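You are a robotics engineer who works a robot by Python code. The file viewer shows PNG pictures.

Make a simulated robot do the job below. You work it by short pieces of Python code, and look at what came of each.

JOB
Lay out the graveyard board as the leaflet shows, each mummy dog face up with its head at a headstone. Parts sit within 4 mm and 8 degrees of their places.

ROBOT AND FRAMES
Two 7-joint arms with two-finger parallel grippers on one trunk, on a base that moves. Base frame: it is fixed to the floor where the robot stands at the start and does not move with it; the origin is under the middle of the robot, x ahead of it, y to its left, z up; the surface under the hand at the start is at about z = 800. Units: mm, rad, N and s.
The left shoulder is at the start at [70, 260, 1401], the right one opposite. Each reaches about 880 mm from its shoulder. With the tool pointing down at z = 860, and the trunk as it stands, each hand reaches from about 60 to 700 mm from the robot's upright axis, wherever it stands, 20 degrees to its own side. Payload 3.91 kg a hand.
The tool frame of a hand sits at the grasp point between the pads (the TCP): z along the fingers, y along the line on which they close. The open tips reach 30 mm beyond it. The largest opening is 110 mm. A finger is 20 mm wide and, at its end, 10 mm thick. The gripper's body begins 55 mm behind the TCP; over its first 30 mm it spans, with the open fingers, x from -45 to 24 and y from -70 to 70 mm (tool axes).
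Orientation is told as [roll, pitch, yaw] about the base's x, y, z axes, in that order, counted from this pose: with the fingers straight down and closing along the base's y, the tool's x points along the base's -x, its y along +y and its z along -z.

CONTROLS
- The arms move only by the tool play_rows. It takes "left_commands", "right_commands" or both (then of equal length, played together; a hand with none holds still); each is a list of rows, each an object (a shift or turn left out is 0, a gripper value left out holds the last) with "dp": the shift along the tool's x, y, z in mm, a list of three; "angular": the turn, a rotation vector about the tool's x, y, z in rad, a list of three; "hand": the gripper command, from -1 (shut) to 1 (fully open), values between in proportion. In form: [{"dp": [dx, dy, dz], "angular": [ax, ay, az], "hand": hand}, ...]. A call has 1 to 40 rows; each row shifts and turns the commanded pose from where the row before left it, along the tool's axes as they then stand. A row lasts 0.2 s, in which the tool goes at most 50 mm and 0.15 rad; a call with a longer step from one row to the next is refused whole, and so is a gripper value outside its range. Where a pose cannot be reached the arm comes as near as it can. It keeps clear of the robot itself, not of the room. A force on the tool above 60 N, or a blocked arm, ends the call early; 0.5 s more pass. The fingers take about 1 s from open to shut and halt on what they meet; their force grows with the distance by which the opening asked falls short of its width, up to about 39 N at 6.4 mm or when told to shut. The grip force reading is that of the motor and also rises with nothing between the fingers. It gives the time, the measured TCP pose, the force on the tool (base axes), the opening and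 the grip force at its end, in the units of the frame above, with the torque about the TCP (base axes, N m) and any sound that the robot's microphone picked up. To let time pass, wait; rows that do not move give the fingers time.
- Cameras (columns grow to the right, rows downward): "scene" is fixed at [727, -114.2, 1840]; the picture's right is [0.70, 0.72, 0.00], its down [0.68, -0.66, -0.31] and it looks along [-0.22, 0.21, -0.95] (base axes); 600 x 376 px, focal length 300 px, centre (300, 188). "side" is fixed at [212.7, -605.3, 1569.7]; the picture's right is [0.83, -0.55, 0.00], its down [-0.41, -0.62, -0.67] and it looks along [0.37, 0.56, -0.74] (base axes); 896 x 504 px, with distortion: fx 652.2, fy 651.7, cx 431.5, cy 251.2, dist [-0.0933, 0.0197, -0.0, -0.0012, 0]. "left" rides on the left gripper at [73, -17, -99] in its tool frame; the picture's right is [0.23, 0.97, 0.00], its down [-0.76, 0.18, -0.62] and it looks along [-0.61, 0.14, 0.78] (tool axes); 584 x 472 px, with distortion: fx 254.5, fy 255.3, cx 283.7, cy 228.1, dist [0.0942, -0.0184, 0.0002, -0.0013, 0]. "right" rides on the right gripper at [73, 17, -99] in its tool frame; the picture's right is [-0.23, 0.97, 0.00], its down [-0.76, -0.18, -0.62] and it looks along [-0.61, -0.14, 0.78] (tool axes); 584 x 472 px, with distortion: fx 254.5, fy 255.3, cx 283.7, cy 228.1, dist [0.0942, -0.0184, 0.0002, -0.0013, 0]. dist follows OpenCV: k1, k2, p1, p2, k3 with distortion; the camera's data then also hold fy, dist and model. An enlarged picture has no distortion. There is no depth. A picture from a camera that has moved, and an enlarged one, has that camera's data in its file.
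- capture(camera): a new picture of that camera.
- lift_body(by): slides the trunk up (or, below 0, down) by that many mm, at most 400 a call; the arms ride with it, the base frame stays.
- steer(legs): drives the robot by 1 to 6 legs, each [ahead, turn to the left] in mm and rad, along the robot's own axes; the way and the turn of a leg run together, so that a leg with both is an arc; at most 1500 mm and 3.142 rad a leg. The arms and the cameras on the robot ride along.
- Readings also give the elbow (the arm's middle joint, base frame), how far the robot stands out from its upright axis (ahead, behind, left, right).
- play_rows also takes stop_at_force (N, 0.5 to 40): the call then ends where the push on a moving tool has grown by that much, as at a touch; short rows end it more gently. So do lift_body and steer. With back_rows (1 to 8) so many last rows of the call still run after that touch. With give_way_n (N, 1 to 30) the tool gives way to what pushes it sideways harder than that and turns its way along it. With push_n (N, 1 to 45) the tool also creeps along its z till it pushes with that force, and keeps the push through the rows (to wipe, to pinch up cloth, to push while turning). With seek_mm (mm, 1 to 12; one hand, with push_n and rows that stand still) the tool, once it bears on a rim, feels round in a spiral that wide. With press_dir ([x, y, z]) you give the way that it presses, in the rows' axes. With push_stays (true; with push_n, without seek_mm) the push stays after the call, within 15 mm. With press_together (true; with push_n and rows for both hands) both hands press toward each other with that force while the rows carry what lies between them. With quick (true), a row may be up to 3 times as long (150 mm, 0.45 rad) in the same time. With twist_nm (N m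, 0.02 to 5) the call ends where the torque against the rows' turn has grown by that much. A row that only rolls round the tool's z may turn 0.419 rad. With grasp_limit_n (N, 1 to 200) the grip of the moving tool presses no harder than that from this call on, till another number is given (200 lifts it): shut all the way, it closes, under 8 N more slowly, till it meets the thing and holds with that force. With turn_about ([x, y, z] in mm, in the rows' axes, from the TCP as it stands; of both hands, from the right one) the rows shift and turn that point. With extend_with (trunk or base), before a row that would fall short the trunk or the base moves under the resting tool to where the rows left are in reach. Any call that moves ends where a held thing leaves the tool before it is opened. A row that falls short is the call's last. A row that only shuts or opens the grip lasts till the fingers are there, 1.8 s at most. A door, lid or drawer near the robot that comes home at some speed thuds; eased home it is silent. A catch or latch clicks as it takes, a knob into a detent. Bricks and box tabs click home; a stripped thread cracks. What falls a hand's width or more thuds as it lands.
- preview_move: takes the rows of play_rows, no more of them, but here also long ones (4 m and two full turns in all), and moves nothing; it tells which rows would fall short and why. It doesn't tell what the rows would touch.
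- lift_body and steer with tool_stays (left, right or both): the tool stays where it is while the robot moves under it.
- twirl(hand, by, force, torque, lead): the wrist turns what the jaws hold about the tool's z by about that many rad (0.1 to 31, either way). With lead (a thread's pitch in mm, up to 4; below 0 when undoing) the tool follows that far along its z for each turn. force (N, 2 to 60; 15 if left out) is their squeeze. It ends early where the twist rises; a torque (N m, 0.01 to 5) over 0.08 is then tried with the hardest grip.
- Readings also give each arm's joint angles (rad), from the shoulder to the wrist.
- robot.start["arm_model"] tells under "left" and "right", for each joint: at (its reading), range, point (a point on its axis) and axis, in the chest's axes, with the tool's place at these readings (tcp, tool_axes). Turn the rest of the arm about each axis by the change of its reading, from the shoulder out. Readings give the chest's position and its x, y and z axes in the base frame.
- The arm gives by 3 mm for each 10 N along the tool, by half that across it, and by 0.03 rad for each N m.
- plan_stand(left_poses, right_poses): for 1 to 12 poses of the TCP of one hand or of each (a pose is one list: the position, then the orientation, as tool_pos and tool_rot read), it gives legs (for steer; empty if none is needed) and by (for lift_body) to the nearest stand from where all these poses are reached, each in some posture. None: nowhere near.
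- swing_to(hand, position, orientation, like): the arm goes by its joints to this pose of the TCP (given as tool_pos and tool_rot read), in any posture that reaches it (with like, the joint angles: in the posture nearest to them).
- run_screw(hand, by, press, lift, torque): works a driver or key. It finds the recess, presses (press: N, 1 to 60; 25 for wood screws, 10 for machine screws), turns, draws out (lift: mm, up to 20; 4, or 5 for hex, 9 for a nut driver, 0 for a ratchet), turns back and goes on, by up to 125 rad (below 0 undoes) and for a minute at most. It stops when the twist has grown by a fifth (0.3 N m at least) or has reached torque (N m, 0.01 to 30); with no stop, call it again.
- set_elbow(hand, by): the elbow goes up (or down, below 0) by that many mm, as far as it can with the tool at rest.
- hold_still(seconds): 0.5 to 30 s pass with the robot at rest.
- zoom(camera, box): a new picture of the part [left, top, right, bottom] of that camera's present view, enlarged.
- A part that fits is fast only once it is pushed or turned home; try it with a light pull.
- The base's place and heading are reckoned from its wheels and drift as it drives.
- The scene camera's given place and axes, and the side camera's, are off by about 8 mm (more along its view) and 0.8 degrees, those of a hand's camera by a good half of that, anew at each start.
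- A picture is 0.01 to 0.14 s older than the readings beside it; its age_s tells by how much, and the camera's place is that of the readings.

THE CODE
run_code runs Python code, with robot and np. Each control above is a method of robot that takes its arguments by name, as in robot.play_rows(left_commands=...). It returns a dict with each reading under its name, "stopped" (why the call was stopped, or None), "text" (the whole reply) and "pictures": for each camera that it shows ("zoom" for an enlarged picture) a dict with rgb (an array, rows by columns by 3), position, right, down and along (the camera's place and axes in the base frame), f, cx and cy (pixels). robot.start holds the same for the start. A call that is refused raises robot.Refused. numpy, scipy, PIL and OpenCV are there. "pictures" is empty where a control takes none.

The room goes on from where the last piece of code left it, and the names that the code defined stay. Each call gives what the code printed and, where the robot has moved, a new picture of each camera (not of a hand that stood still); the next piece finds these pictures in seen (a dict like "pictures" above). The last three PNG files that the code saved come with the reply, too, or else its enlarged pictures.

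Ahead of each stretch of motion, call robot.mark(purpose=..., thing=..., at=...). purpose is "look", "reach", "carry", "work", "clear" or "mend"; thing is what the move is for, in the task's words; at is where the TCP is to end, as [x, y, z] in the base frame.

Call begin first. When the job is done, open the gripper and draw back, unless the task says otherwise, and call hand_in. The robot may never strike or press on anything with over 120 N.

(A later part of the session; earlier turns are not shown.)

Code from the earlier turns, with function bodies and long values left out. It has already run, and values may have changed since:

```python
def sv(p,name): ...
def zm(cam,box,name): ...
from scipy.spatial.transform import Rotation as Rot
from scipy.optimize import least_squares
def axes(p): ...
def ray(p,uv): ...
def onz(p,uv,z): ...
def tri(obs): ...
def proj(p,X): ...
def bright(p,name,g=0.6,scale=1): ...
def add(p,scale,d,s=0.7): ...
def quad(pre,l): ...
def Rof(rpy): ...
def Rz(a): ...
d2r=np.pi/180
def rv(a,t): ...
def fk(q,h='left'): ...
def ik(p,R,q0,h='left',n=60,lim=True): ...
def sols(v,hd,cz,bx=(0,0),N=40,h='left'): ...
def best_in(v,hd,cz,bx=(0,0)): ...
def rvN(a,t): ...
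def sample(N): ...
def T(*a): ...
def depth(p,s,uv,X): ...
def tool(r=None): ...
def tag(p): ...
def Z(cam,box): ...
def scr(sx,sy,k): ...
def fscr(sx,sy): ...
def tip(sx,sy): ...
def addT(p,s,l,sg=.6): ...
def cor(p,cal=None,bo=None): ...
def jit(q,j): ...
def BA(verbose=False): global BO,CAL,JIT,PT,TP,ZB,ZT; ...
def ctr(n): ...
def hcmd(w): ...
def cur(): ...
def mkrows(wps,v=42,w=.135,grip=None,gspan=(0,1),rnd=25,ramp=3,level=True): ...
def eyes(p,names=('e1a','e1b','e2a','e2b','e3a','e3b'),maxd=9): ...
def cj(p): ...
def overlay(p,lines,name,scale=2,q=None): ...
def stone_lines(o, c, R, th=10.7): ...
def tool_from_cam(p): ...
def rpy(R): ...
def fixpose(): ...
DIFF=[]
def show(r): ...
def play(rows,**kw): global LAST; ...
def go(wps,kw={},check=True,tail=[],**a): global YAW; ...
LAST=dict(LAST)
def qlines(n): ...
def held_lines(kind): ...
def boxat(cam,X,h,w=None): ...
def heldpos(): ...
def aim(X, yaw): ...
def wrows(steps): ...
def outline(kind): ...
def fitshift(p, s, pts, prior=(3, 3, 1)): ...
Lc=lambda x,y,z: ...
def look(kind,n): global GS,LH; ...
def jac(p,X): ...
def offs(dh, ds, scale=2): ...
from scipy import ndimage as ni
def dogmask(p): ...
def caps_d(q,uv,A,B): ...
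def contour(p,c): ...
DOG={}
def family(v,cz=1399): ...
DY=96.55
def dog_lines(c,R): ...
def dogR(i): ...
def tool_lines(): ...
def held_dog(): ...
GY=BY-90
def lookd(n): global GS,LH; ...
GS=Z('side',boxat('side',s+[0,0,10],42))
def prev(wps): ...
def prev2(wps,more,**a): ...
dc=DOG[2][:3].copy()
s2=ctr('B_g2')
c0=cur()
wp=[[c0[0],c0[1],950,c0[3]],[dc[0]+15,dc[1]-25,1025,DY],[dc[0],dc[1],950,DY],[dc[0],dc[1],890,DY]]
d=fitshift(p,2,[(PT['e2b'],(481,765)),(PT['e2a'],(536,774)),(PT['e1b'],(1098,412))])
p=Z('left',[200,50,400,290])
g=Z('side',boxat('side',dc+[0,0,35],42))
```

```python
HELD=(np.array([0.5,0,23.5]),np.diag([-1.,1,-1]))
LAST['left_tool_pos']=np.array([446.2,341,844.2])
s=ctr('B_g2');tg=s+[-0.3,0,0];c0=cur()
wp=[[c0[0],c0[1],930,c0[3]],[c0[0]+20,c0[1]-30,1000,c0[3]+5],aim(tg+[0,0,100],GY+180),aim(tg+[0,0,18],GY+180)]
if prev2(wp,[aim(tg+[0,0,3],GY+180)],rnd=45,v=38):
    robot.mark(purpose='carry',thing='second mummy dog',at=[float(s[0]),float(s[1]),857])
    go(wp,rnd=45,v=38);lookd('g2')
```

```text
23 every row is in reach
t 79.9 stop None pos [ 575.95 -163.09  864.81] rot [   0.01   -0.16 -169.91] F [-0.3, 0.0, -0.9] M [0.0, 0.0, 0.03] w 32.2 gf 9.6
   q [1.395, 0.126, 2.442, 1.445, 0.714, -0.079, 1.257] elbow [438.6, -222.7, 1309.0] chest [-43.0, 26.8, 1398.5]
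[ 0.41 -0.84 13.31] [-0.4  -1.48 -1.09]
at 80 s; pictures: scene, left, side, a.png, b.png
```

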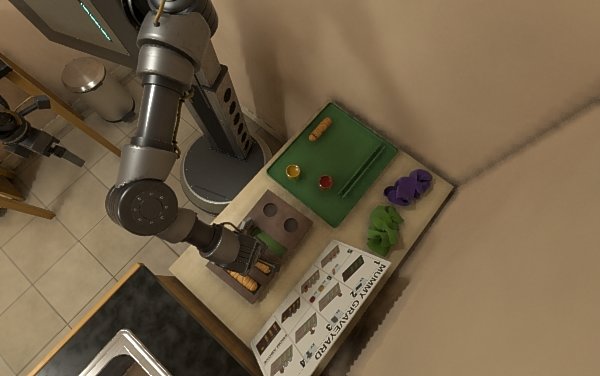

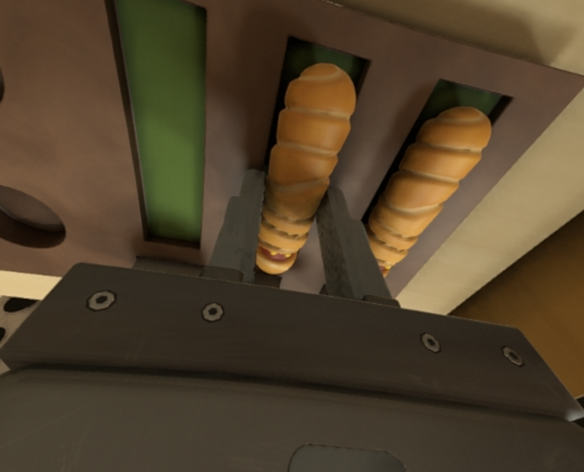

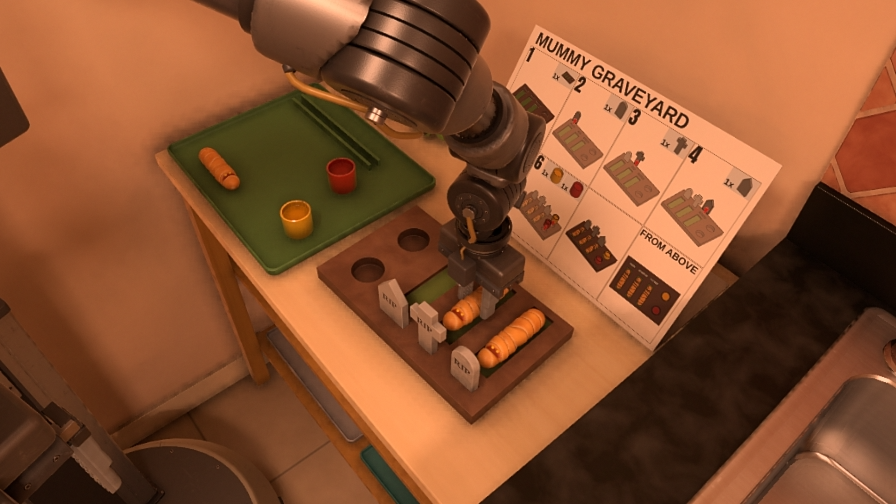

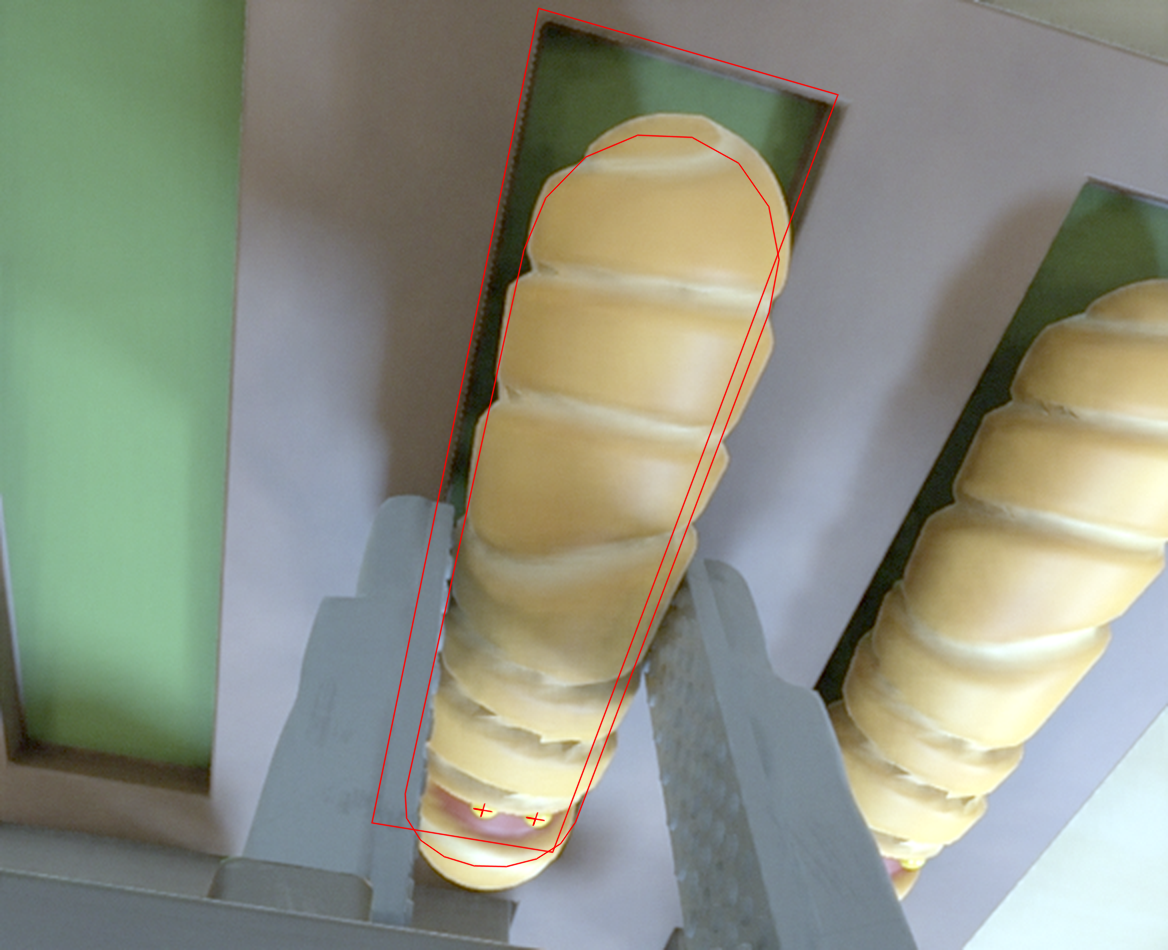

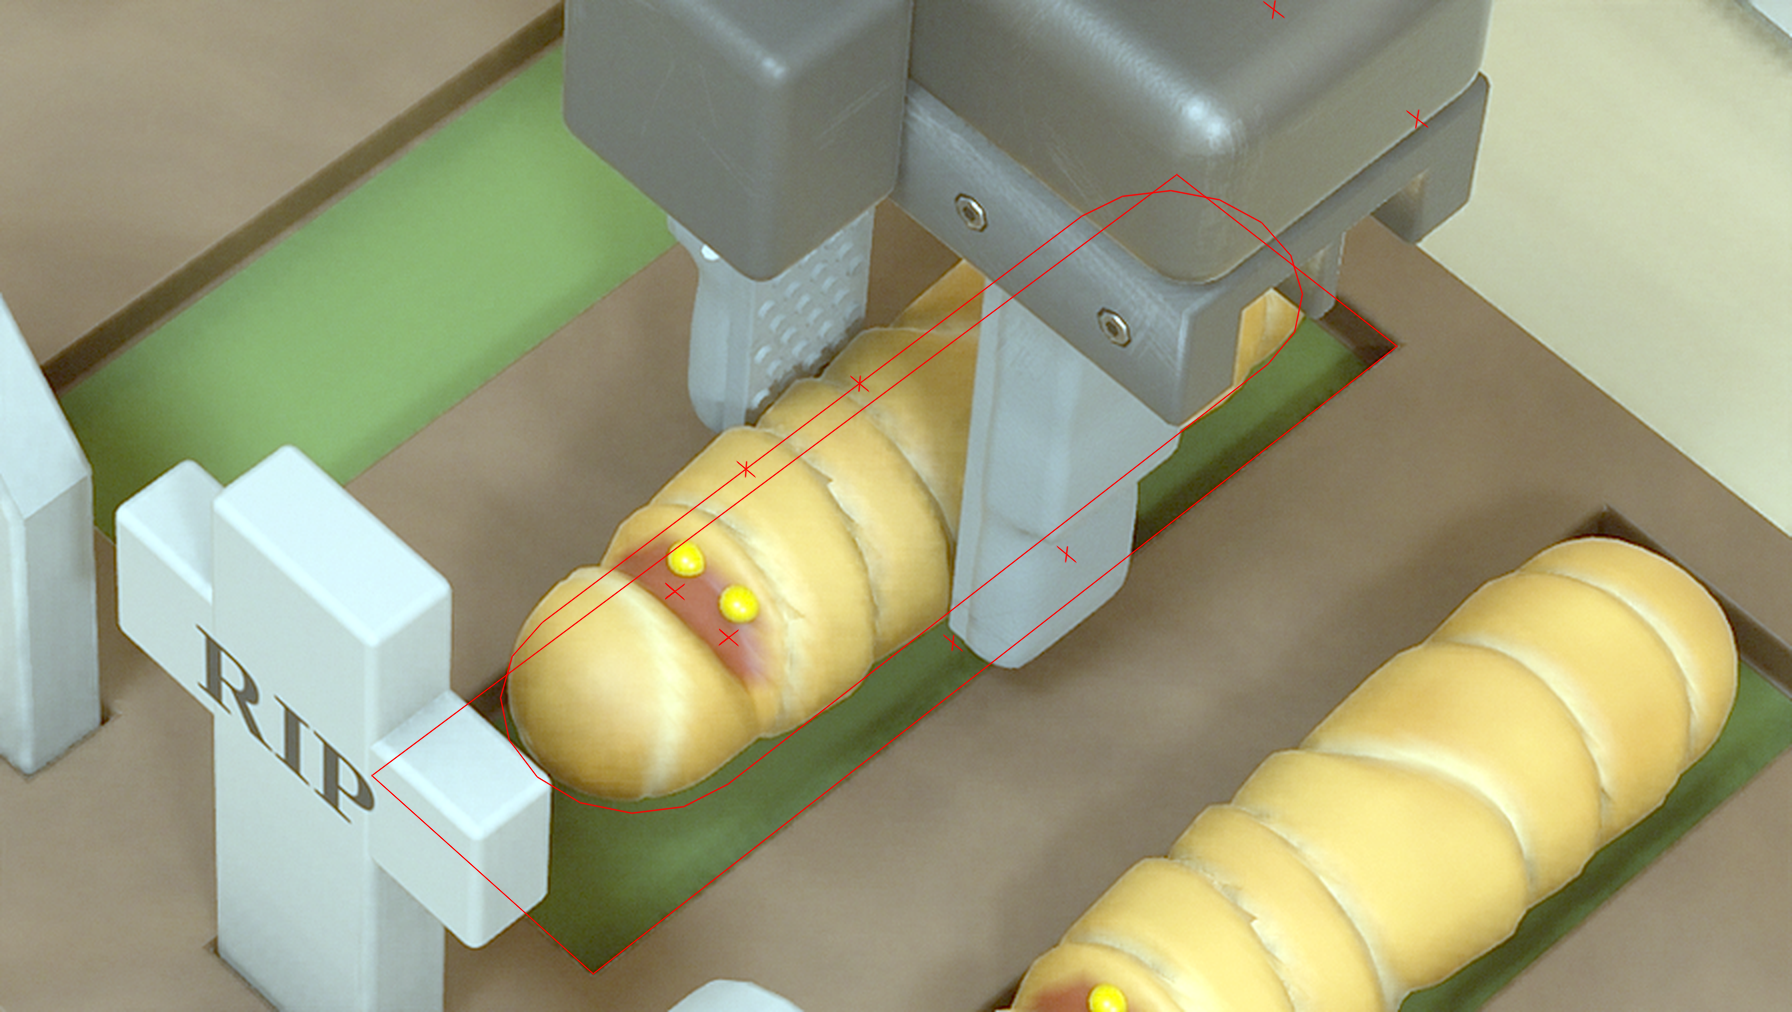

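```python
def offs2(hp,sp,scale=2):
    qh,qs=cor(LH),cor(GS);t,R=tool()
    Xh=np.array([a for a,b in hp]);uh=np.array([b for a,b in hp])/scale
    Xs=np.array([t+R@(HELD[0]+HELD[1]@np.array(a)) for a,b in sp]);us=np.array([b for a,b in sp])/scale
    r=least_squares(lambda d:np.r_[(proj(qh,Xh-d)-uh).ravel()/1.5,(proj(qs,Xs+d)-us).ravel()/1.,d/4],np.zeros(3))
    e=heldpos()+r.x-s;print('delta',r.x,'res',r.fun[:-3],'offset',e);return e
EY=[(35.7,-3.05,10),(35.7,5.65,10)]
e=offs2([(PT['B_g2FL'],(541,16)),(PT['B_g2FR'],(846,107)),(PT['B_g3NL'],(8,762)),(PT['B_g3NR'],(209,794)),(PT['B_g1FL'],(1089,177))],[(EY[0],(686,559)),(EY[1],(738,604))])
assert np.abs(e[:2]).max()<3
play(wrows([[-e[0],-e[1],-3]]+[[0,0,-3.2]]*2+[[0,0,-1.6]]*4),stop_at_force=3);print(heldpos()-s)
GS=Z('side',boxat('side',s+[0,0,10],42));overlay(GS,dog_lines(s+[0,0,5.5],Rz((GY+180)*d2r))+[qlines('g2')],'b.png',1)
```

```text
delta [1.43 1.35 3.07] res [ 0.97  3.47 -4.01  0.81  1.53 -1.61  0.13 -1.26 -3.19  1.57 -3.14  1.35 -2.23  1.81] offset [ 1.84  0.51 16.38]
t 81.4 stop stopped in row 5 (left hand): the force on the tool changed by as much as was asked; the commanded pose now lies on the row's line, as far along as the tool got pos [ 573.71 -161.46  857.63] rot [  -0.06   -0.12 -170.08] F [-0.9, -0.5, 1.0] M [0.01, 0.06, -0.02] w 32.2 gf 10.2
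   q [1.342, 0.086, 2.363, 1.417, 0.78, -0.119, 1.323] elbow [423.6, -224.3, 1292.2] chest [-43.2, 27.5, 1398.9]
    stopped in row 5 (left hand) the force on the tool changed by as much as was asked; the commanded pose now lies on the row's line, as far along as the tool got
[-1.82  0.82  6.13]
at 81 s; pictures: scene, left, side, b.png
```

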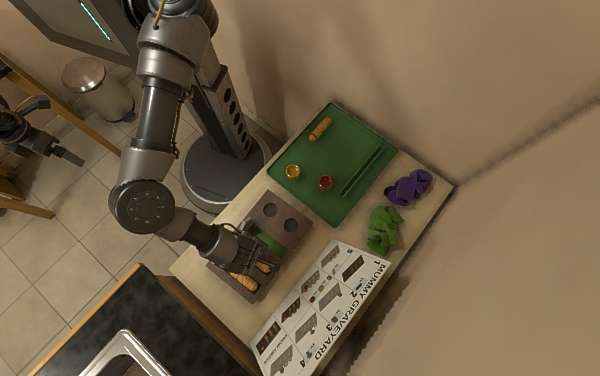

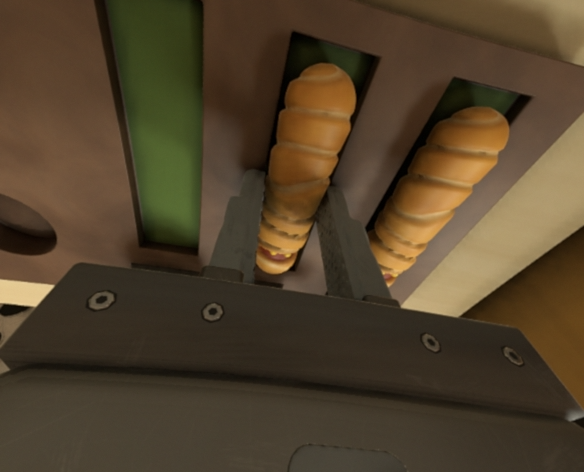

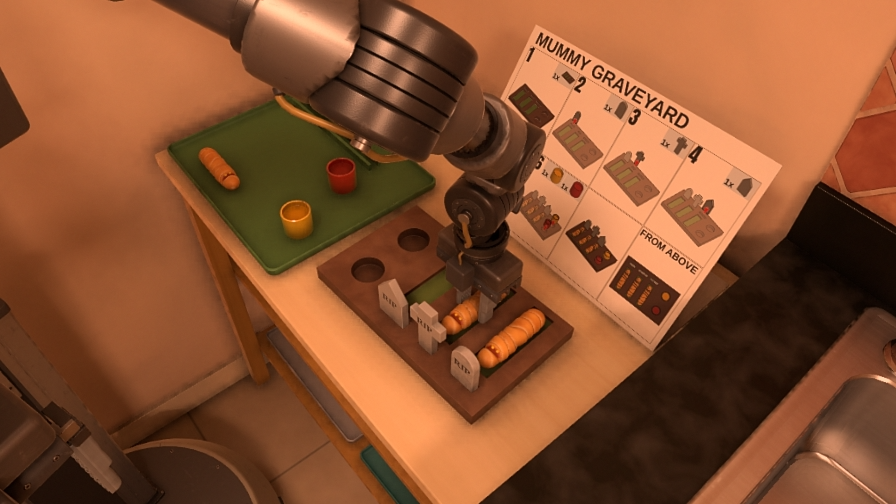

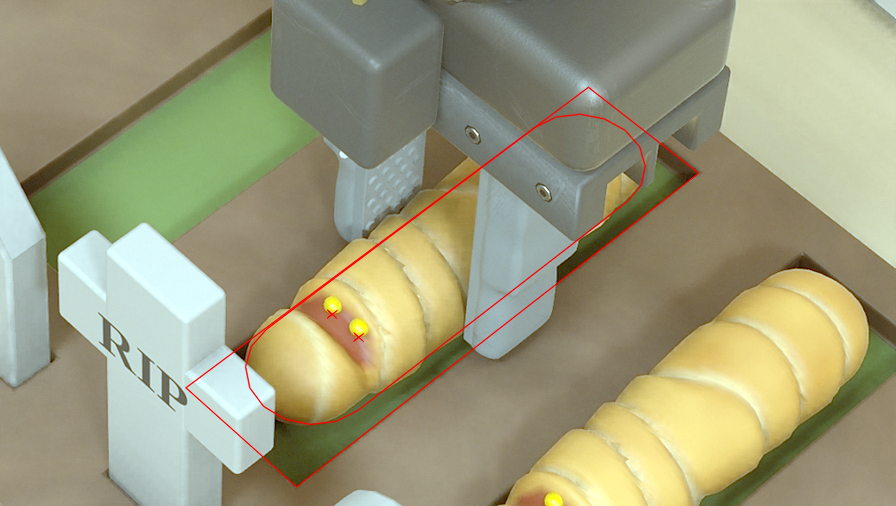

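```python
lookd('g2')
GS2=Z('side',[435,290,555,380]);GC2=Z('scene',[220,240,280,295])
def findeyes(p,X,rad=14):
    # blobs of eye-yellow near the predicted places
    a=ni.gaussian_filter(np.asarray(p['rgb']).astype(float),(.8,.8,0));sc=(a[...,1]-1.3*a[...,2])/(a[...,0]+10);out=[]
    for x in X:
        u=proj(cor(p),x)[0];r=np.linalg.norm(proj(cor(p),x+1.6*np.array(cor(p)['right']))[0]-u)
        f=ni.gaussian_filter(sc,r*.6)-ni.gaussian_filter(sc,r*2);yy,xx=np.mgrid[:f.shape[0],:f.shape[1]]
        f[np.hypot(xx-u[0],yy-u[1])>r*2.6]=-9;j=np.unravel_index(f.argmax(),f.shape);out.append(np.array(j[::-1])+.5)
    return out
Rg=Rz((GY+180)*d2r)
X=[ctr('B_g1')+[0,0,5.5]+Rg@np.array(a) for a in EY]
for x,u,v in zip(X,findeyes(GS2,X),findeyes(GC2,X)):
    P_,r=tri([(cor(GS2),u),(cor(GC2),v)]);print(P_-x,r)
dc=DOG[1][:3].copy();dc[2]=820.8;s2=ctr('B_g3');c0=cur()
wp=[[c0[0],c0[1],950,c0[3]],[dc[0]+25,dc[1]-25,1025,DY+4],[dc[0],dc[1],950,DY],[dc[0],dc[1],890,DY]]
for via in ([dc[0],dc[1],1020,DY],[dc[0]+150,dc[1]-30,1000,DY-15]):
    prev2(wp,[[dc[0],dc[1],845,DY],[dc[0],dc[1],930,DY],via,[s2[0],s2[1],945,GY],[s2[0],s2[1],858,GY]],rnd=40)
```

```text
[-1.82  0.82  6.13] [ 0.17 -1.65 -0.76]
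[-2.08 -0.5   4.92] [1.1288772258398463, 1.1288772258400266]
[ 0.99 -1.85  3.13] [1.756172211743266, 1.7561722117435599]
25 every row is in reach
25 every row is in reach
at 81 s; pictures: scene, side, a.png, b.png
```

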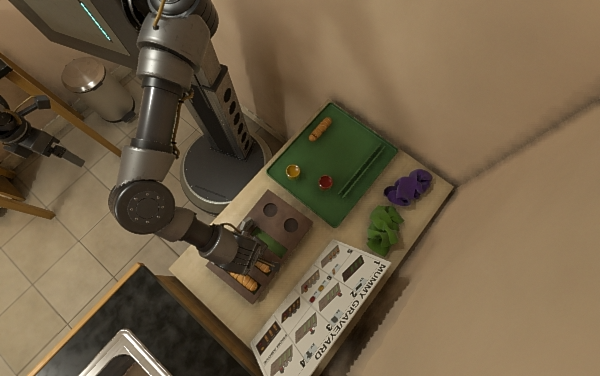

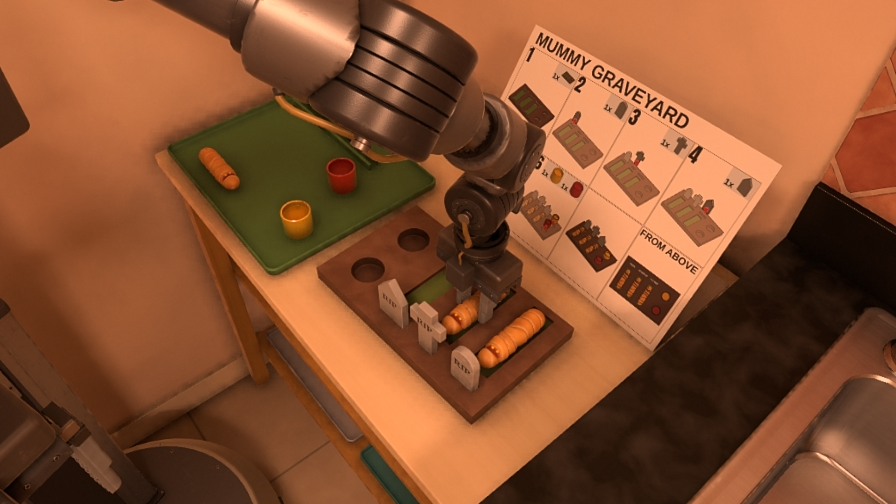

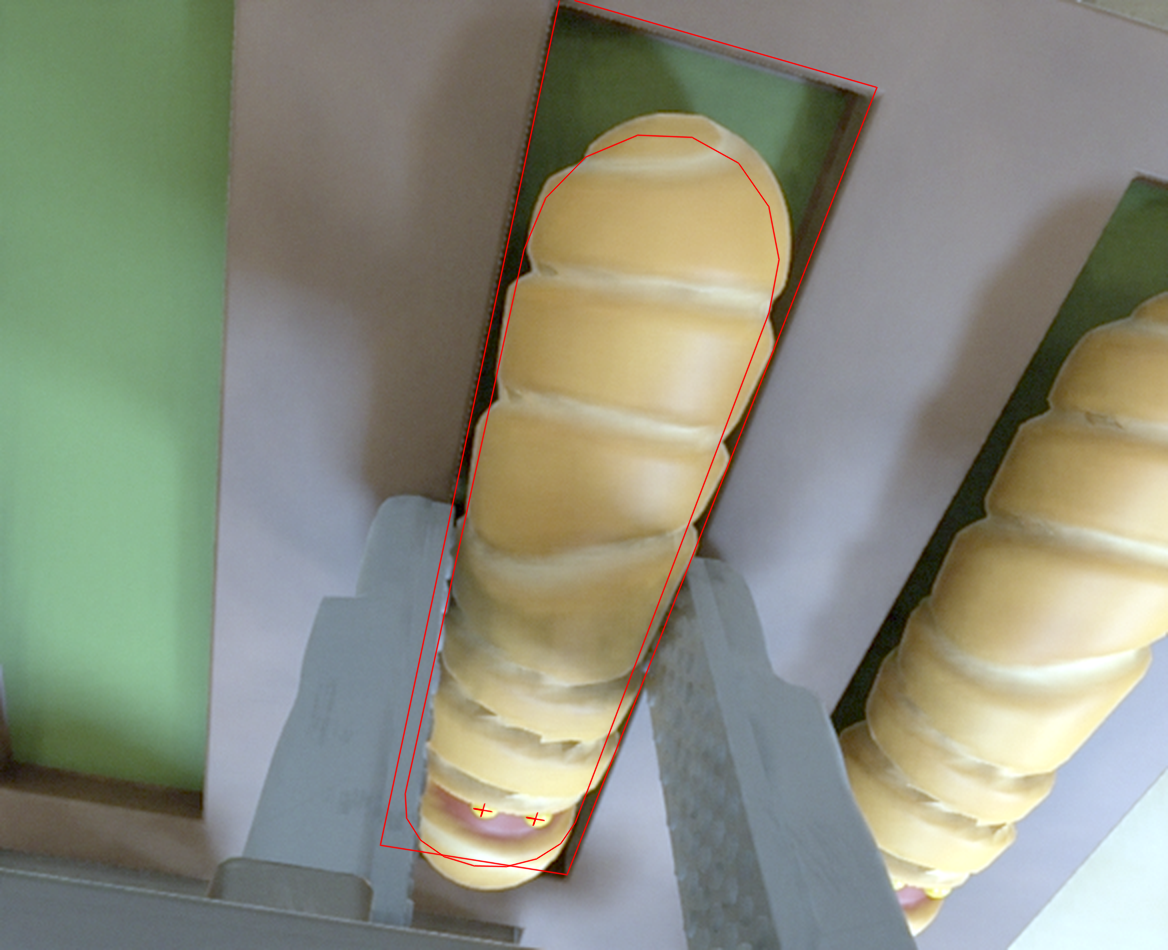

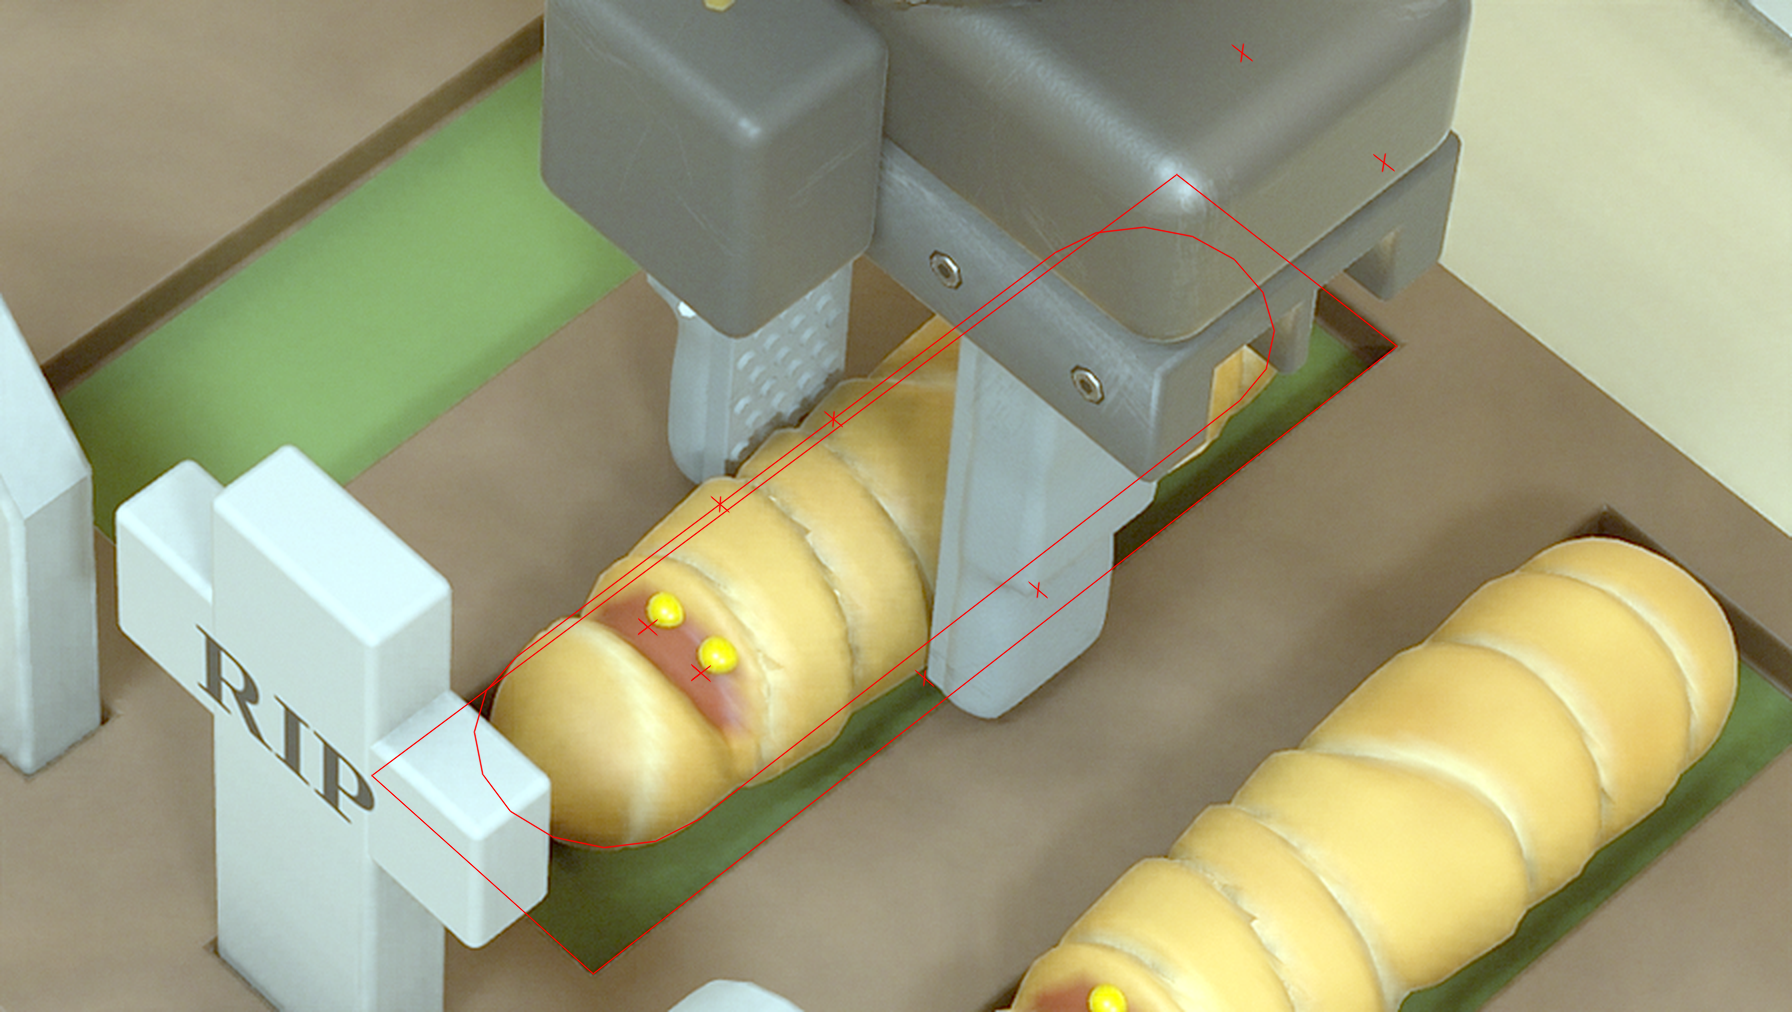

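```python
robot.mark(purpose='clear',thing='second mummy dog',at=[float(c0[0]),float(c0[1]),950])
play([{'hand':hcmd(48)}])
LAST['left_tool_pos']=np.array([574.6,-161.2,858.5])
robot.mark(purpose='reach',thing='third mummy dog',at=[float(dc[0]),float(dc[1]),845])
go(wp,rnd=40)
p=Z('left',[200,50,400,250]);overlay(p,dog_lines(dc,dogR(1)),'a.png')
gd=ctr('B_g2')+[0,0,6.5];g=Z('scene',boxat('scene',gd,22));overlay(g,dog_lines(gd,Rg)+[qlines('g2')],'b.png')
```

```text
t 82.0 stop None pos [ 573.98 -161.38  857.27] rot [  -0.05   -0.14 -170.07] F [-0.6, -0.8, 0.5] M [0.0, 0.02, 0.04] w 48.5 gf 0.1
   q [1.342, 0.087, 2.365, 1.415, 0.78, -0.119, 1.323] elbow [424.4, -226.3, 1289.3] chest [-43.0, 27.5, 1399.0]
    left_mean force [0.09, -0.12, 0.05]
    right_mean force [-0.38, 0.35, -0.01]
t 86.4 stop None pos [377.12 334.65 891.03] rot [ 0.05 -0.09 96.7 ] F [0.0, 0.7, 0.0] M [0.03, -0.02, -0.02] w 48.5 gf 0.0
   q [2.061, 1.74, 2.119, 1.946, 0.586, -0.398, -2.253] elbow [521.8, 299.8, 1341.8] chest [-43.1, 28.3, 1398.5]
at 86 s; pictures: scene, left, side, a.png, b.png
```

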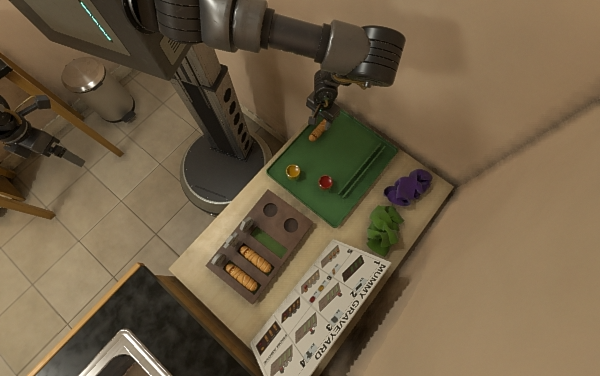

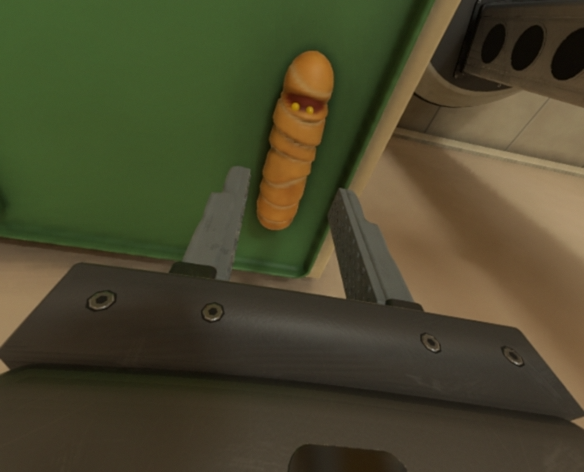

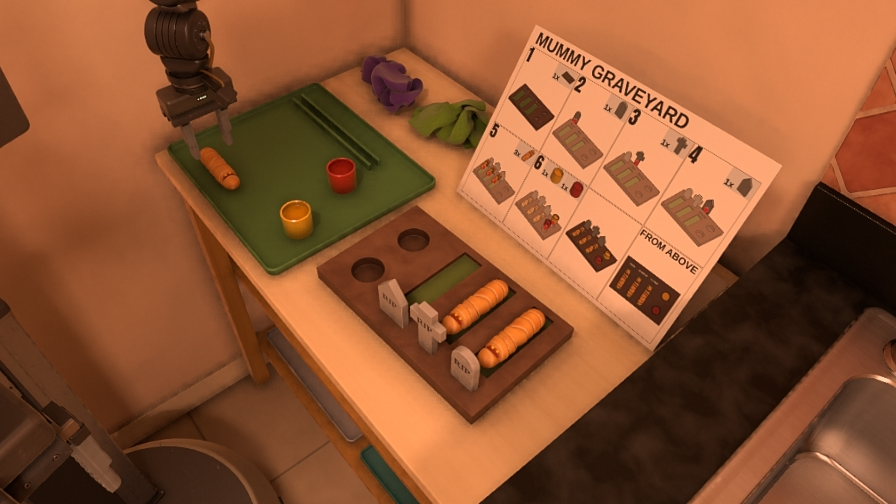

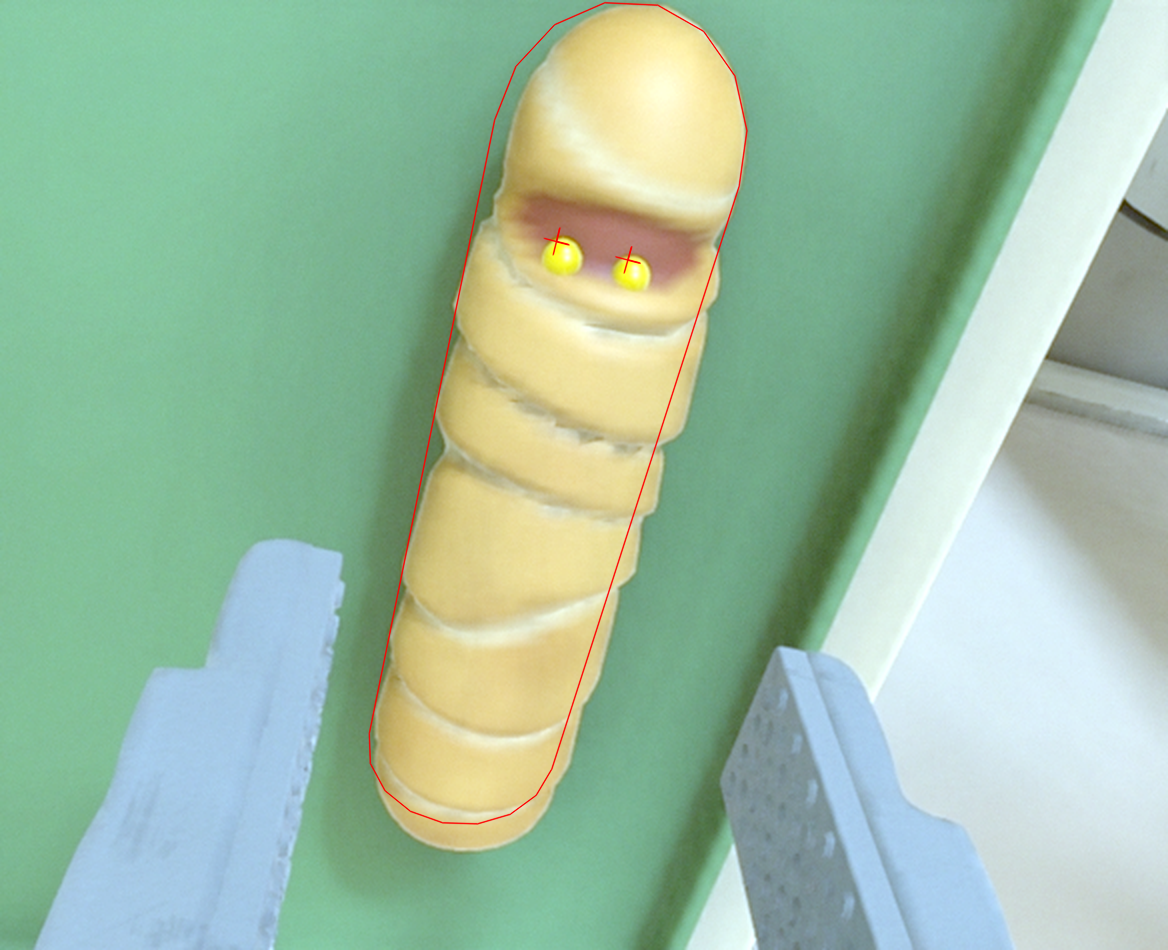

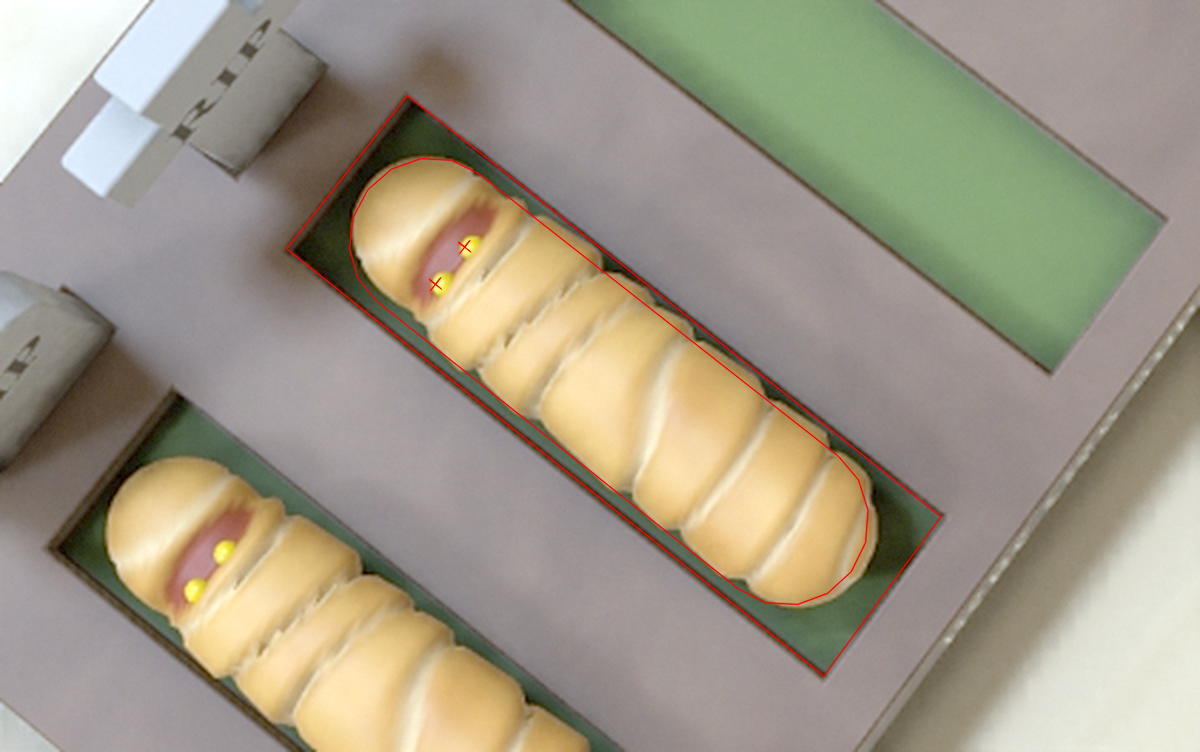

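```python
d=fitshift(p,2,[(PT['e1b'],(562,257)),(PT['e1a'],(632,273))])
print('rim dist',Rz(-DY*d2r)@(onz(cor(p),np.array([880,420])/2,813)-dc))
go([[dc[0]+d[0],dc[1]+d[1]-.7,872,DY],[dc[0]+d[0],dc[1]+d[1]-.7,844+d[2],DY]],v=16,rnd=8)
play([{'hand':-1}],grasp_limit_n=10);print(DIFF[-2:])
HELD=(np.array([0,0,23.5]),np.diag([1.,-1,-1]))
p=Z('left',[200,50,400,290]);overlay(p,held_dog(),'a.png')
```

```text
shift [-1.03  1.28  0.04] res 0.4565737268706016
rim dist [-19.67  46.64  -7.8 ]
t 87.8 stop None pos [379.19 330.69 845.02] rot [ 0.05 -0.   96.73] F [-0.5, -0.3, 1.2] M [0.01, 0.01, -0.01] w 48.5 gf 0.0
   q [2.175, 1.845, 2.145, 1.817, 0.438, -0.379, -2.231] elbow [500.8, 314.4, 1311.7] chest [-43.1, 27.8, 1398.6]
t 89.7 stop None pos [379.13 332.72 842.62] rot [ 0.04 -0.08 96.3 ] F [-0.2, 0.7, 0.7] M [-0.04, 0.0, 0.03] w 32.3 gf 7.6
   q [2.175, 1.845, 2.143, 1.815, 0.436, -0.377, -2.234] elbow [500.8, 314.4, 1311.7] chest [-43.0, 28.0, 1398.5]
    left_mean force [0.01, -0.07, 0.14]
    right_mean force [-0.13, -0.18, 0.09]
[array([-1.9 ,  1.58,  1.22]), array([ 0.06,  1.44, -0.68])]
at 90 s; pictures: scene, left, side, a.png
```

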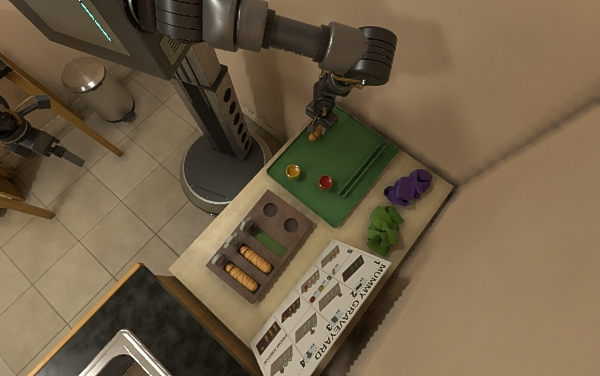

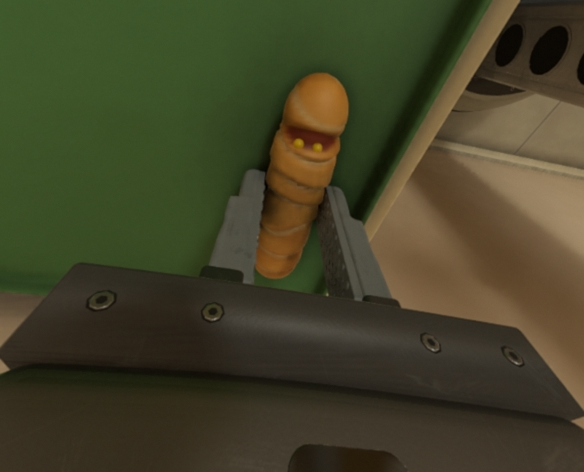

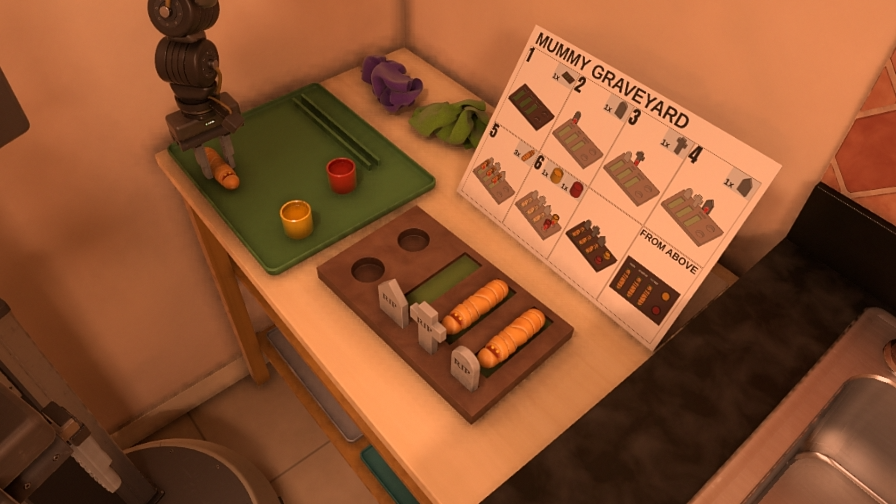

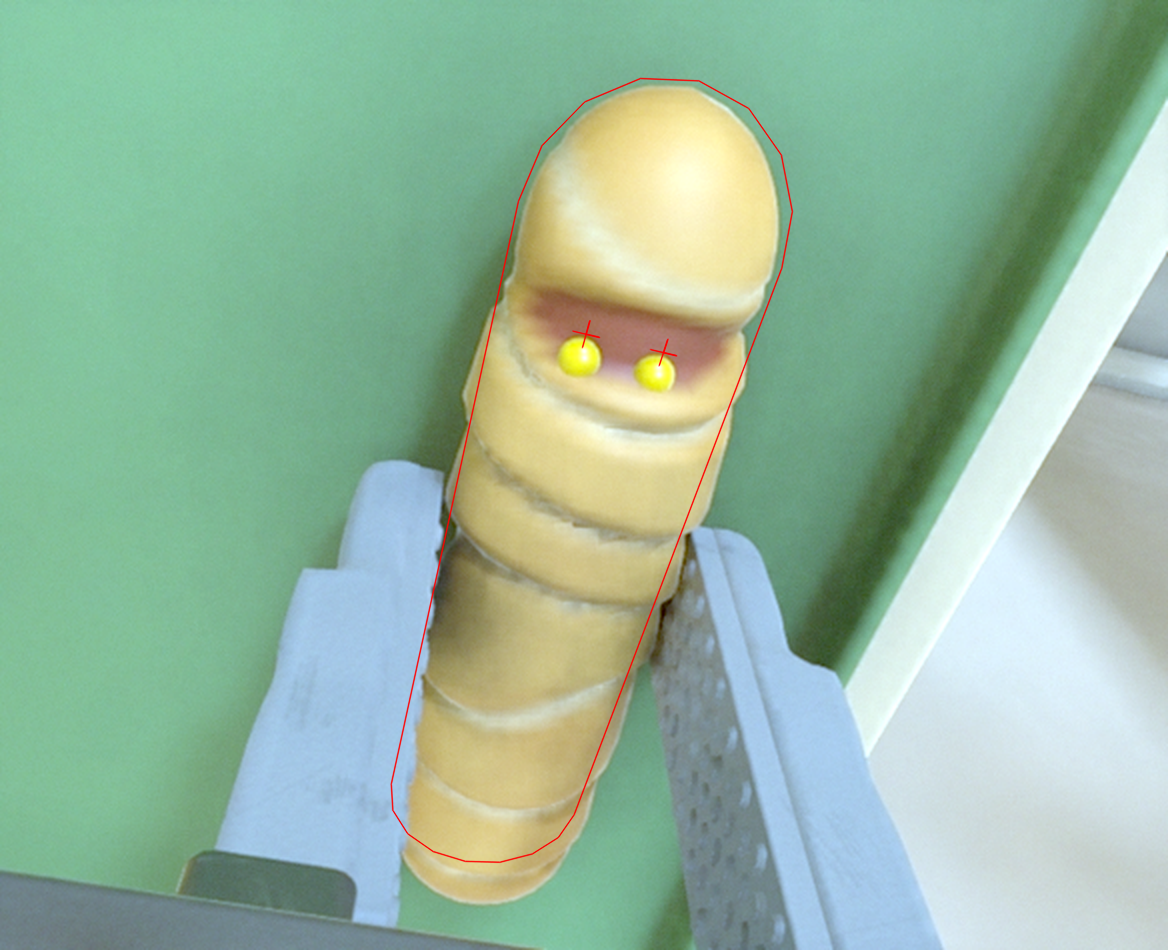

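```python
HELD=(np.array([-2.4,0,23.3]),np.diag([1.,-1,-1]))
LAST['left_tool_pos']=np.array([378.8,331.6,843.8]);LAST['left_tool_rot']=np.array([0.04,-0.04,96.5])*d2r
s=ctr('B_g3');tg=s+[-0.3,0,0];c0=cur()
wp=[[c0[0],c0[1],930,c0[3]],[c0[0]+80,c0[1]-40,1005,c0[3]-12],aim(tg+[0,0,105],GY),aim(tg+[0,0,19],GY)]
if prev2(wp,[aim(tg+[0,0,3],GY)],rnd=45,v=38):
    robot.mark(purpose='carry',thing='third mummy dog',at=[float(s[0]),float(s[1]),857])
    go(wp,rnd=45,v=38);lookd('g3')
```

```text
22 every row is in reach
t 94.3 stop None pos [558.8  -94.52 869.56] rot [-0.04 -0.21  9.8 ] F [-0.1, -0.2, -1.4] M [0.01, 0.01, 0.01] w 32.3 gf 7.8
   q [1.272, 0.058, 2.218, 1.611, 0.948, -0.323, -1.937] elbow [416.0, -223.5, 1269.6] chest [-43.1, 27.8, 1398.5]
[-2.72 -0.92 18.26] [-0.75  1.41 -0.24]
at 94 s; pictures: scene, left, side, a.png, b.png
```

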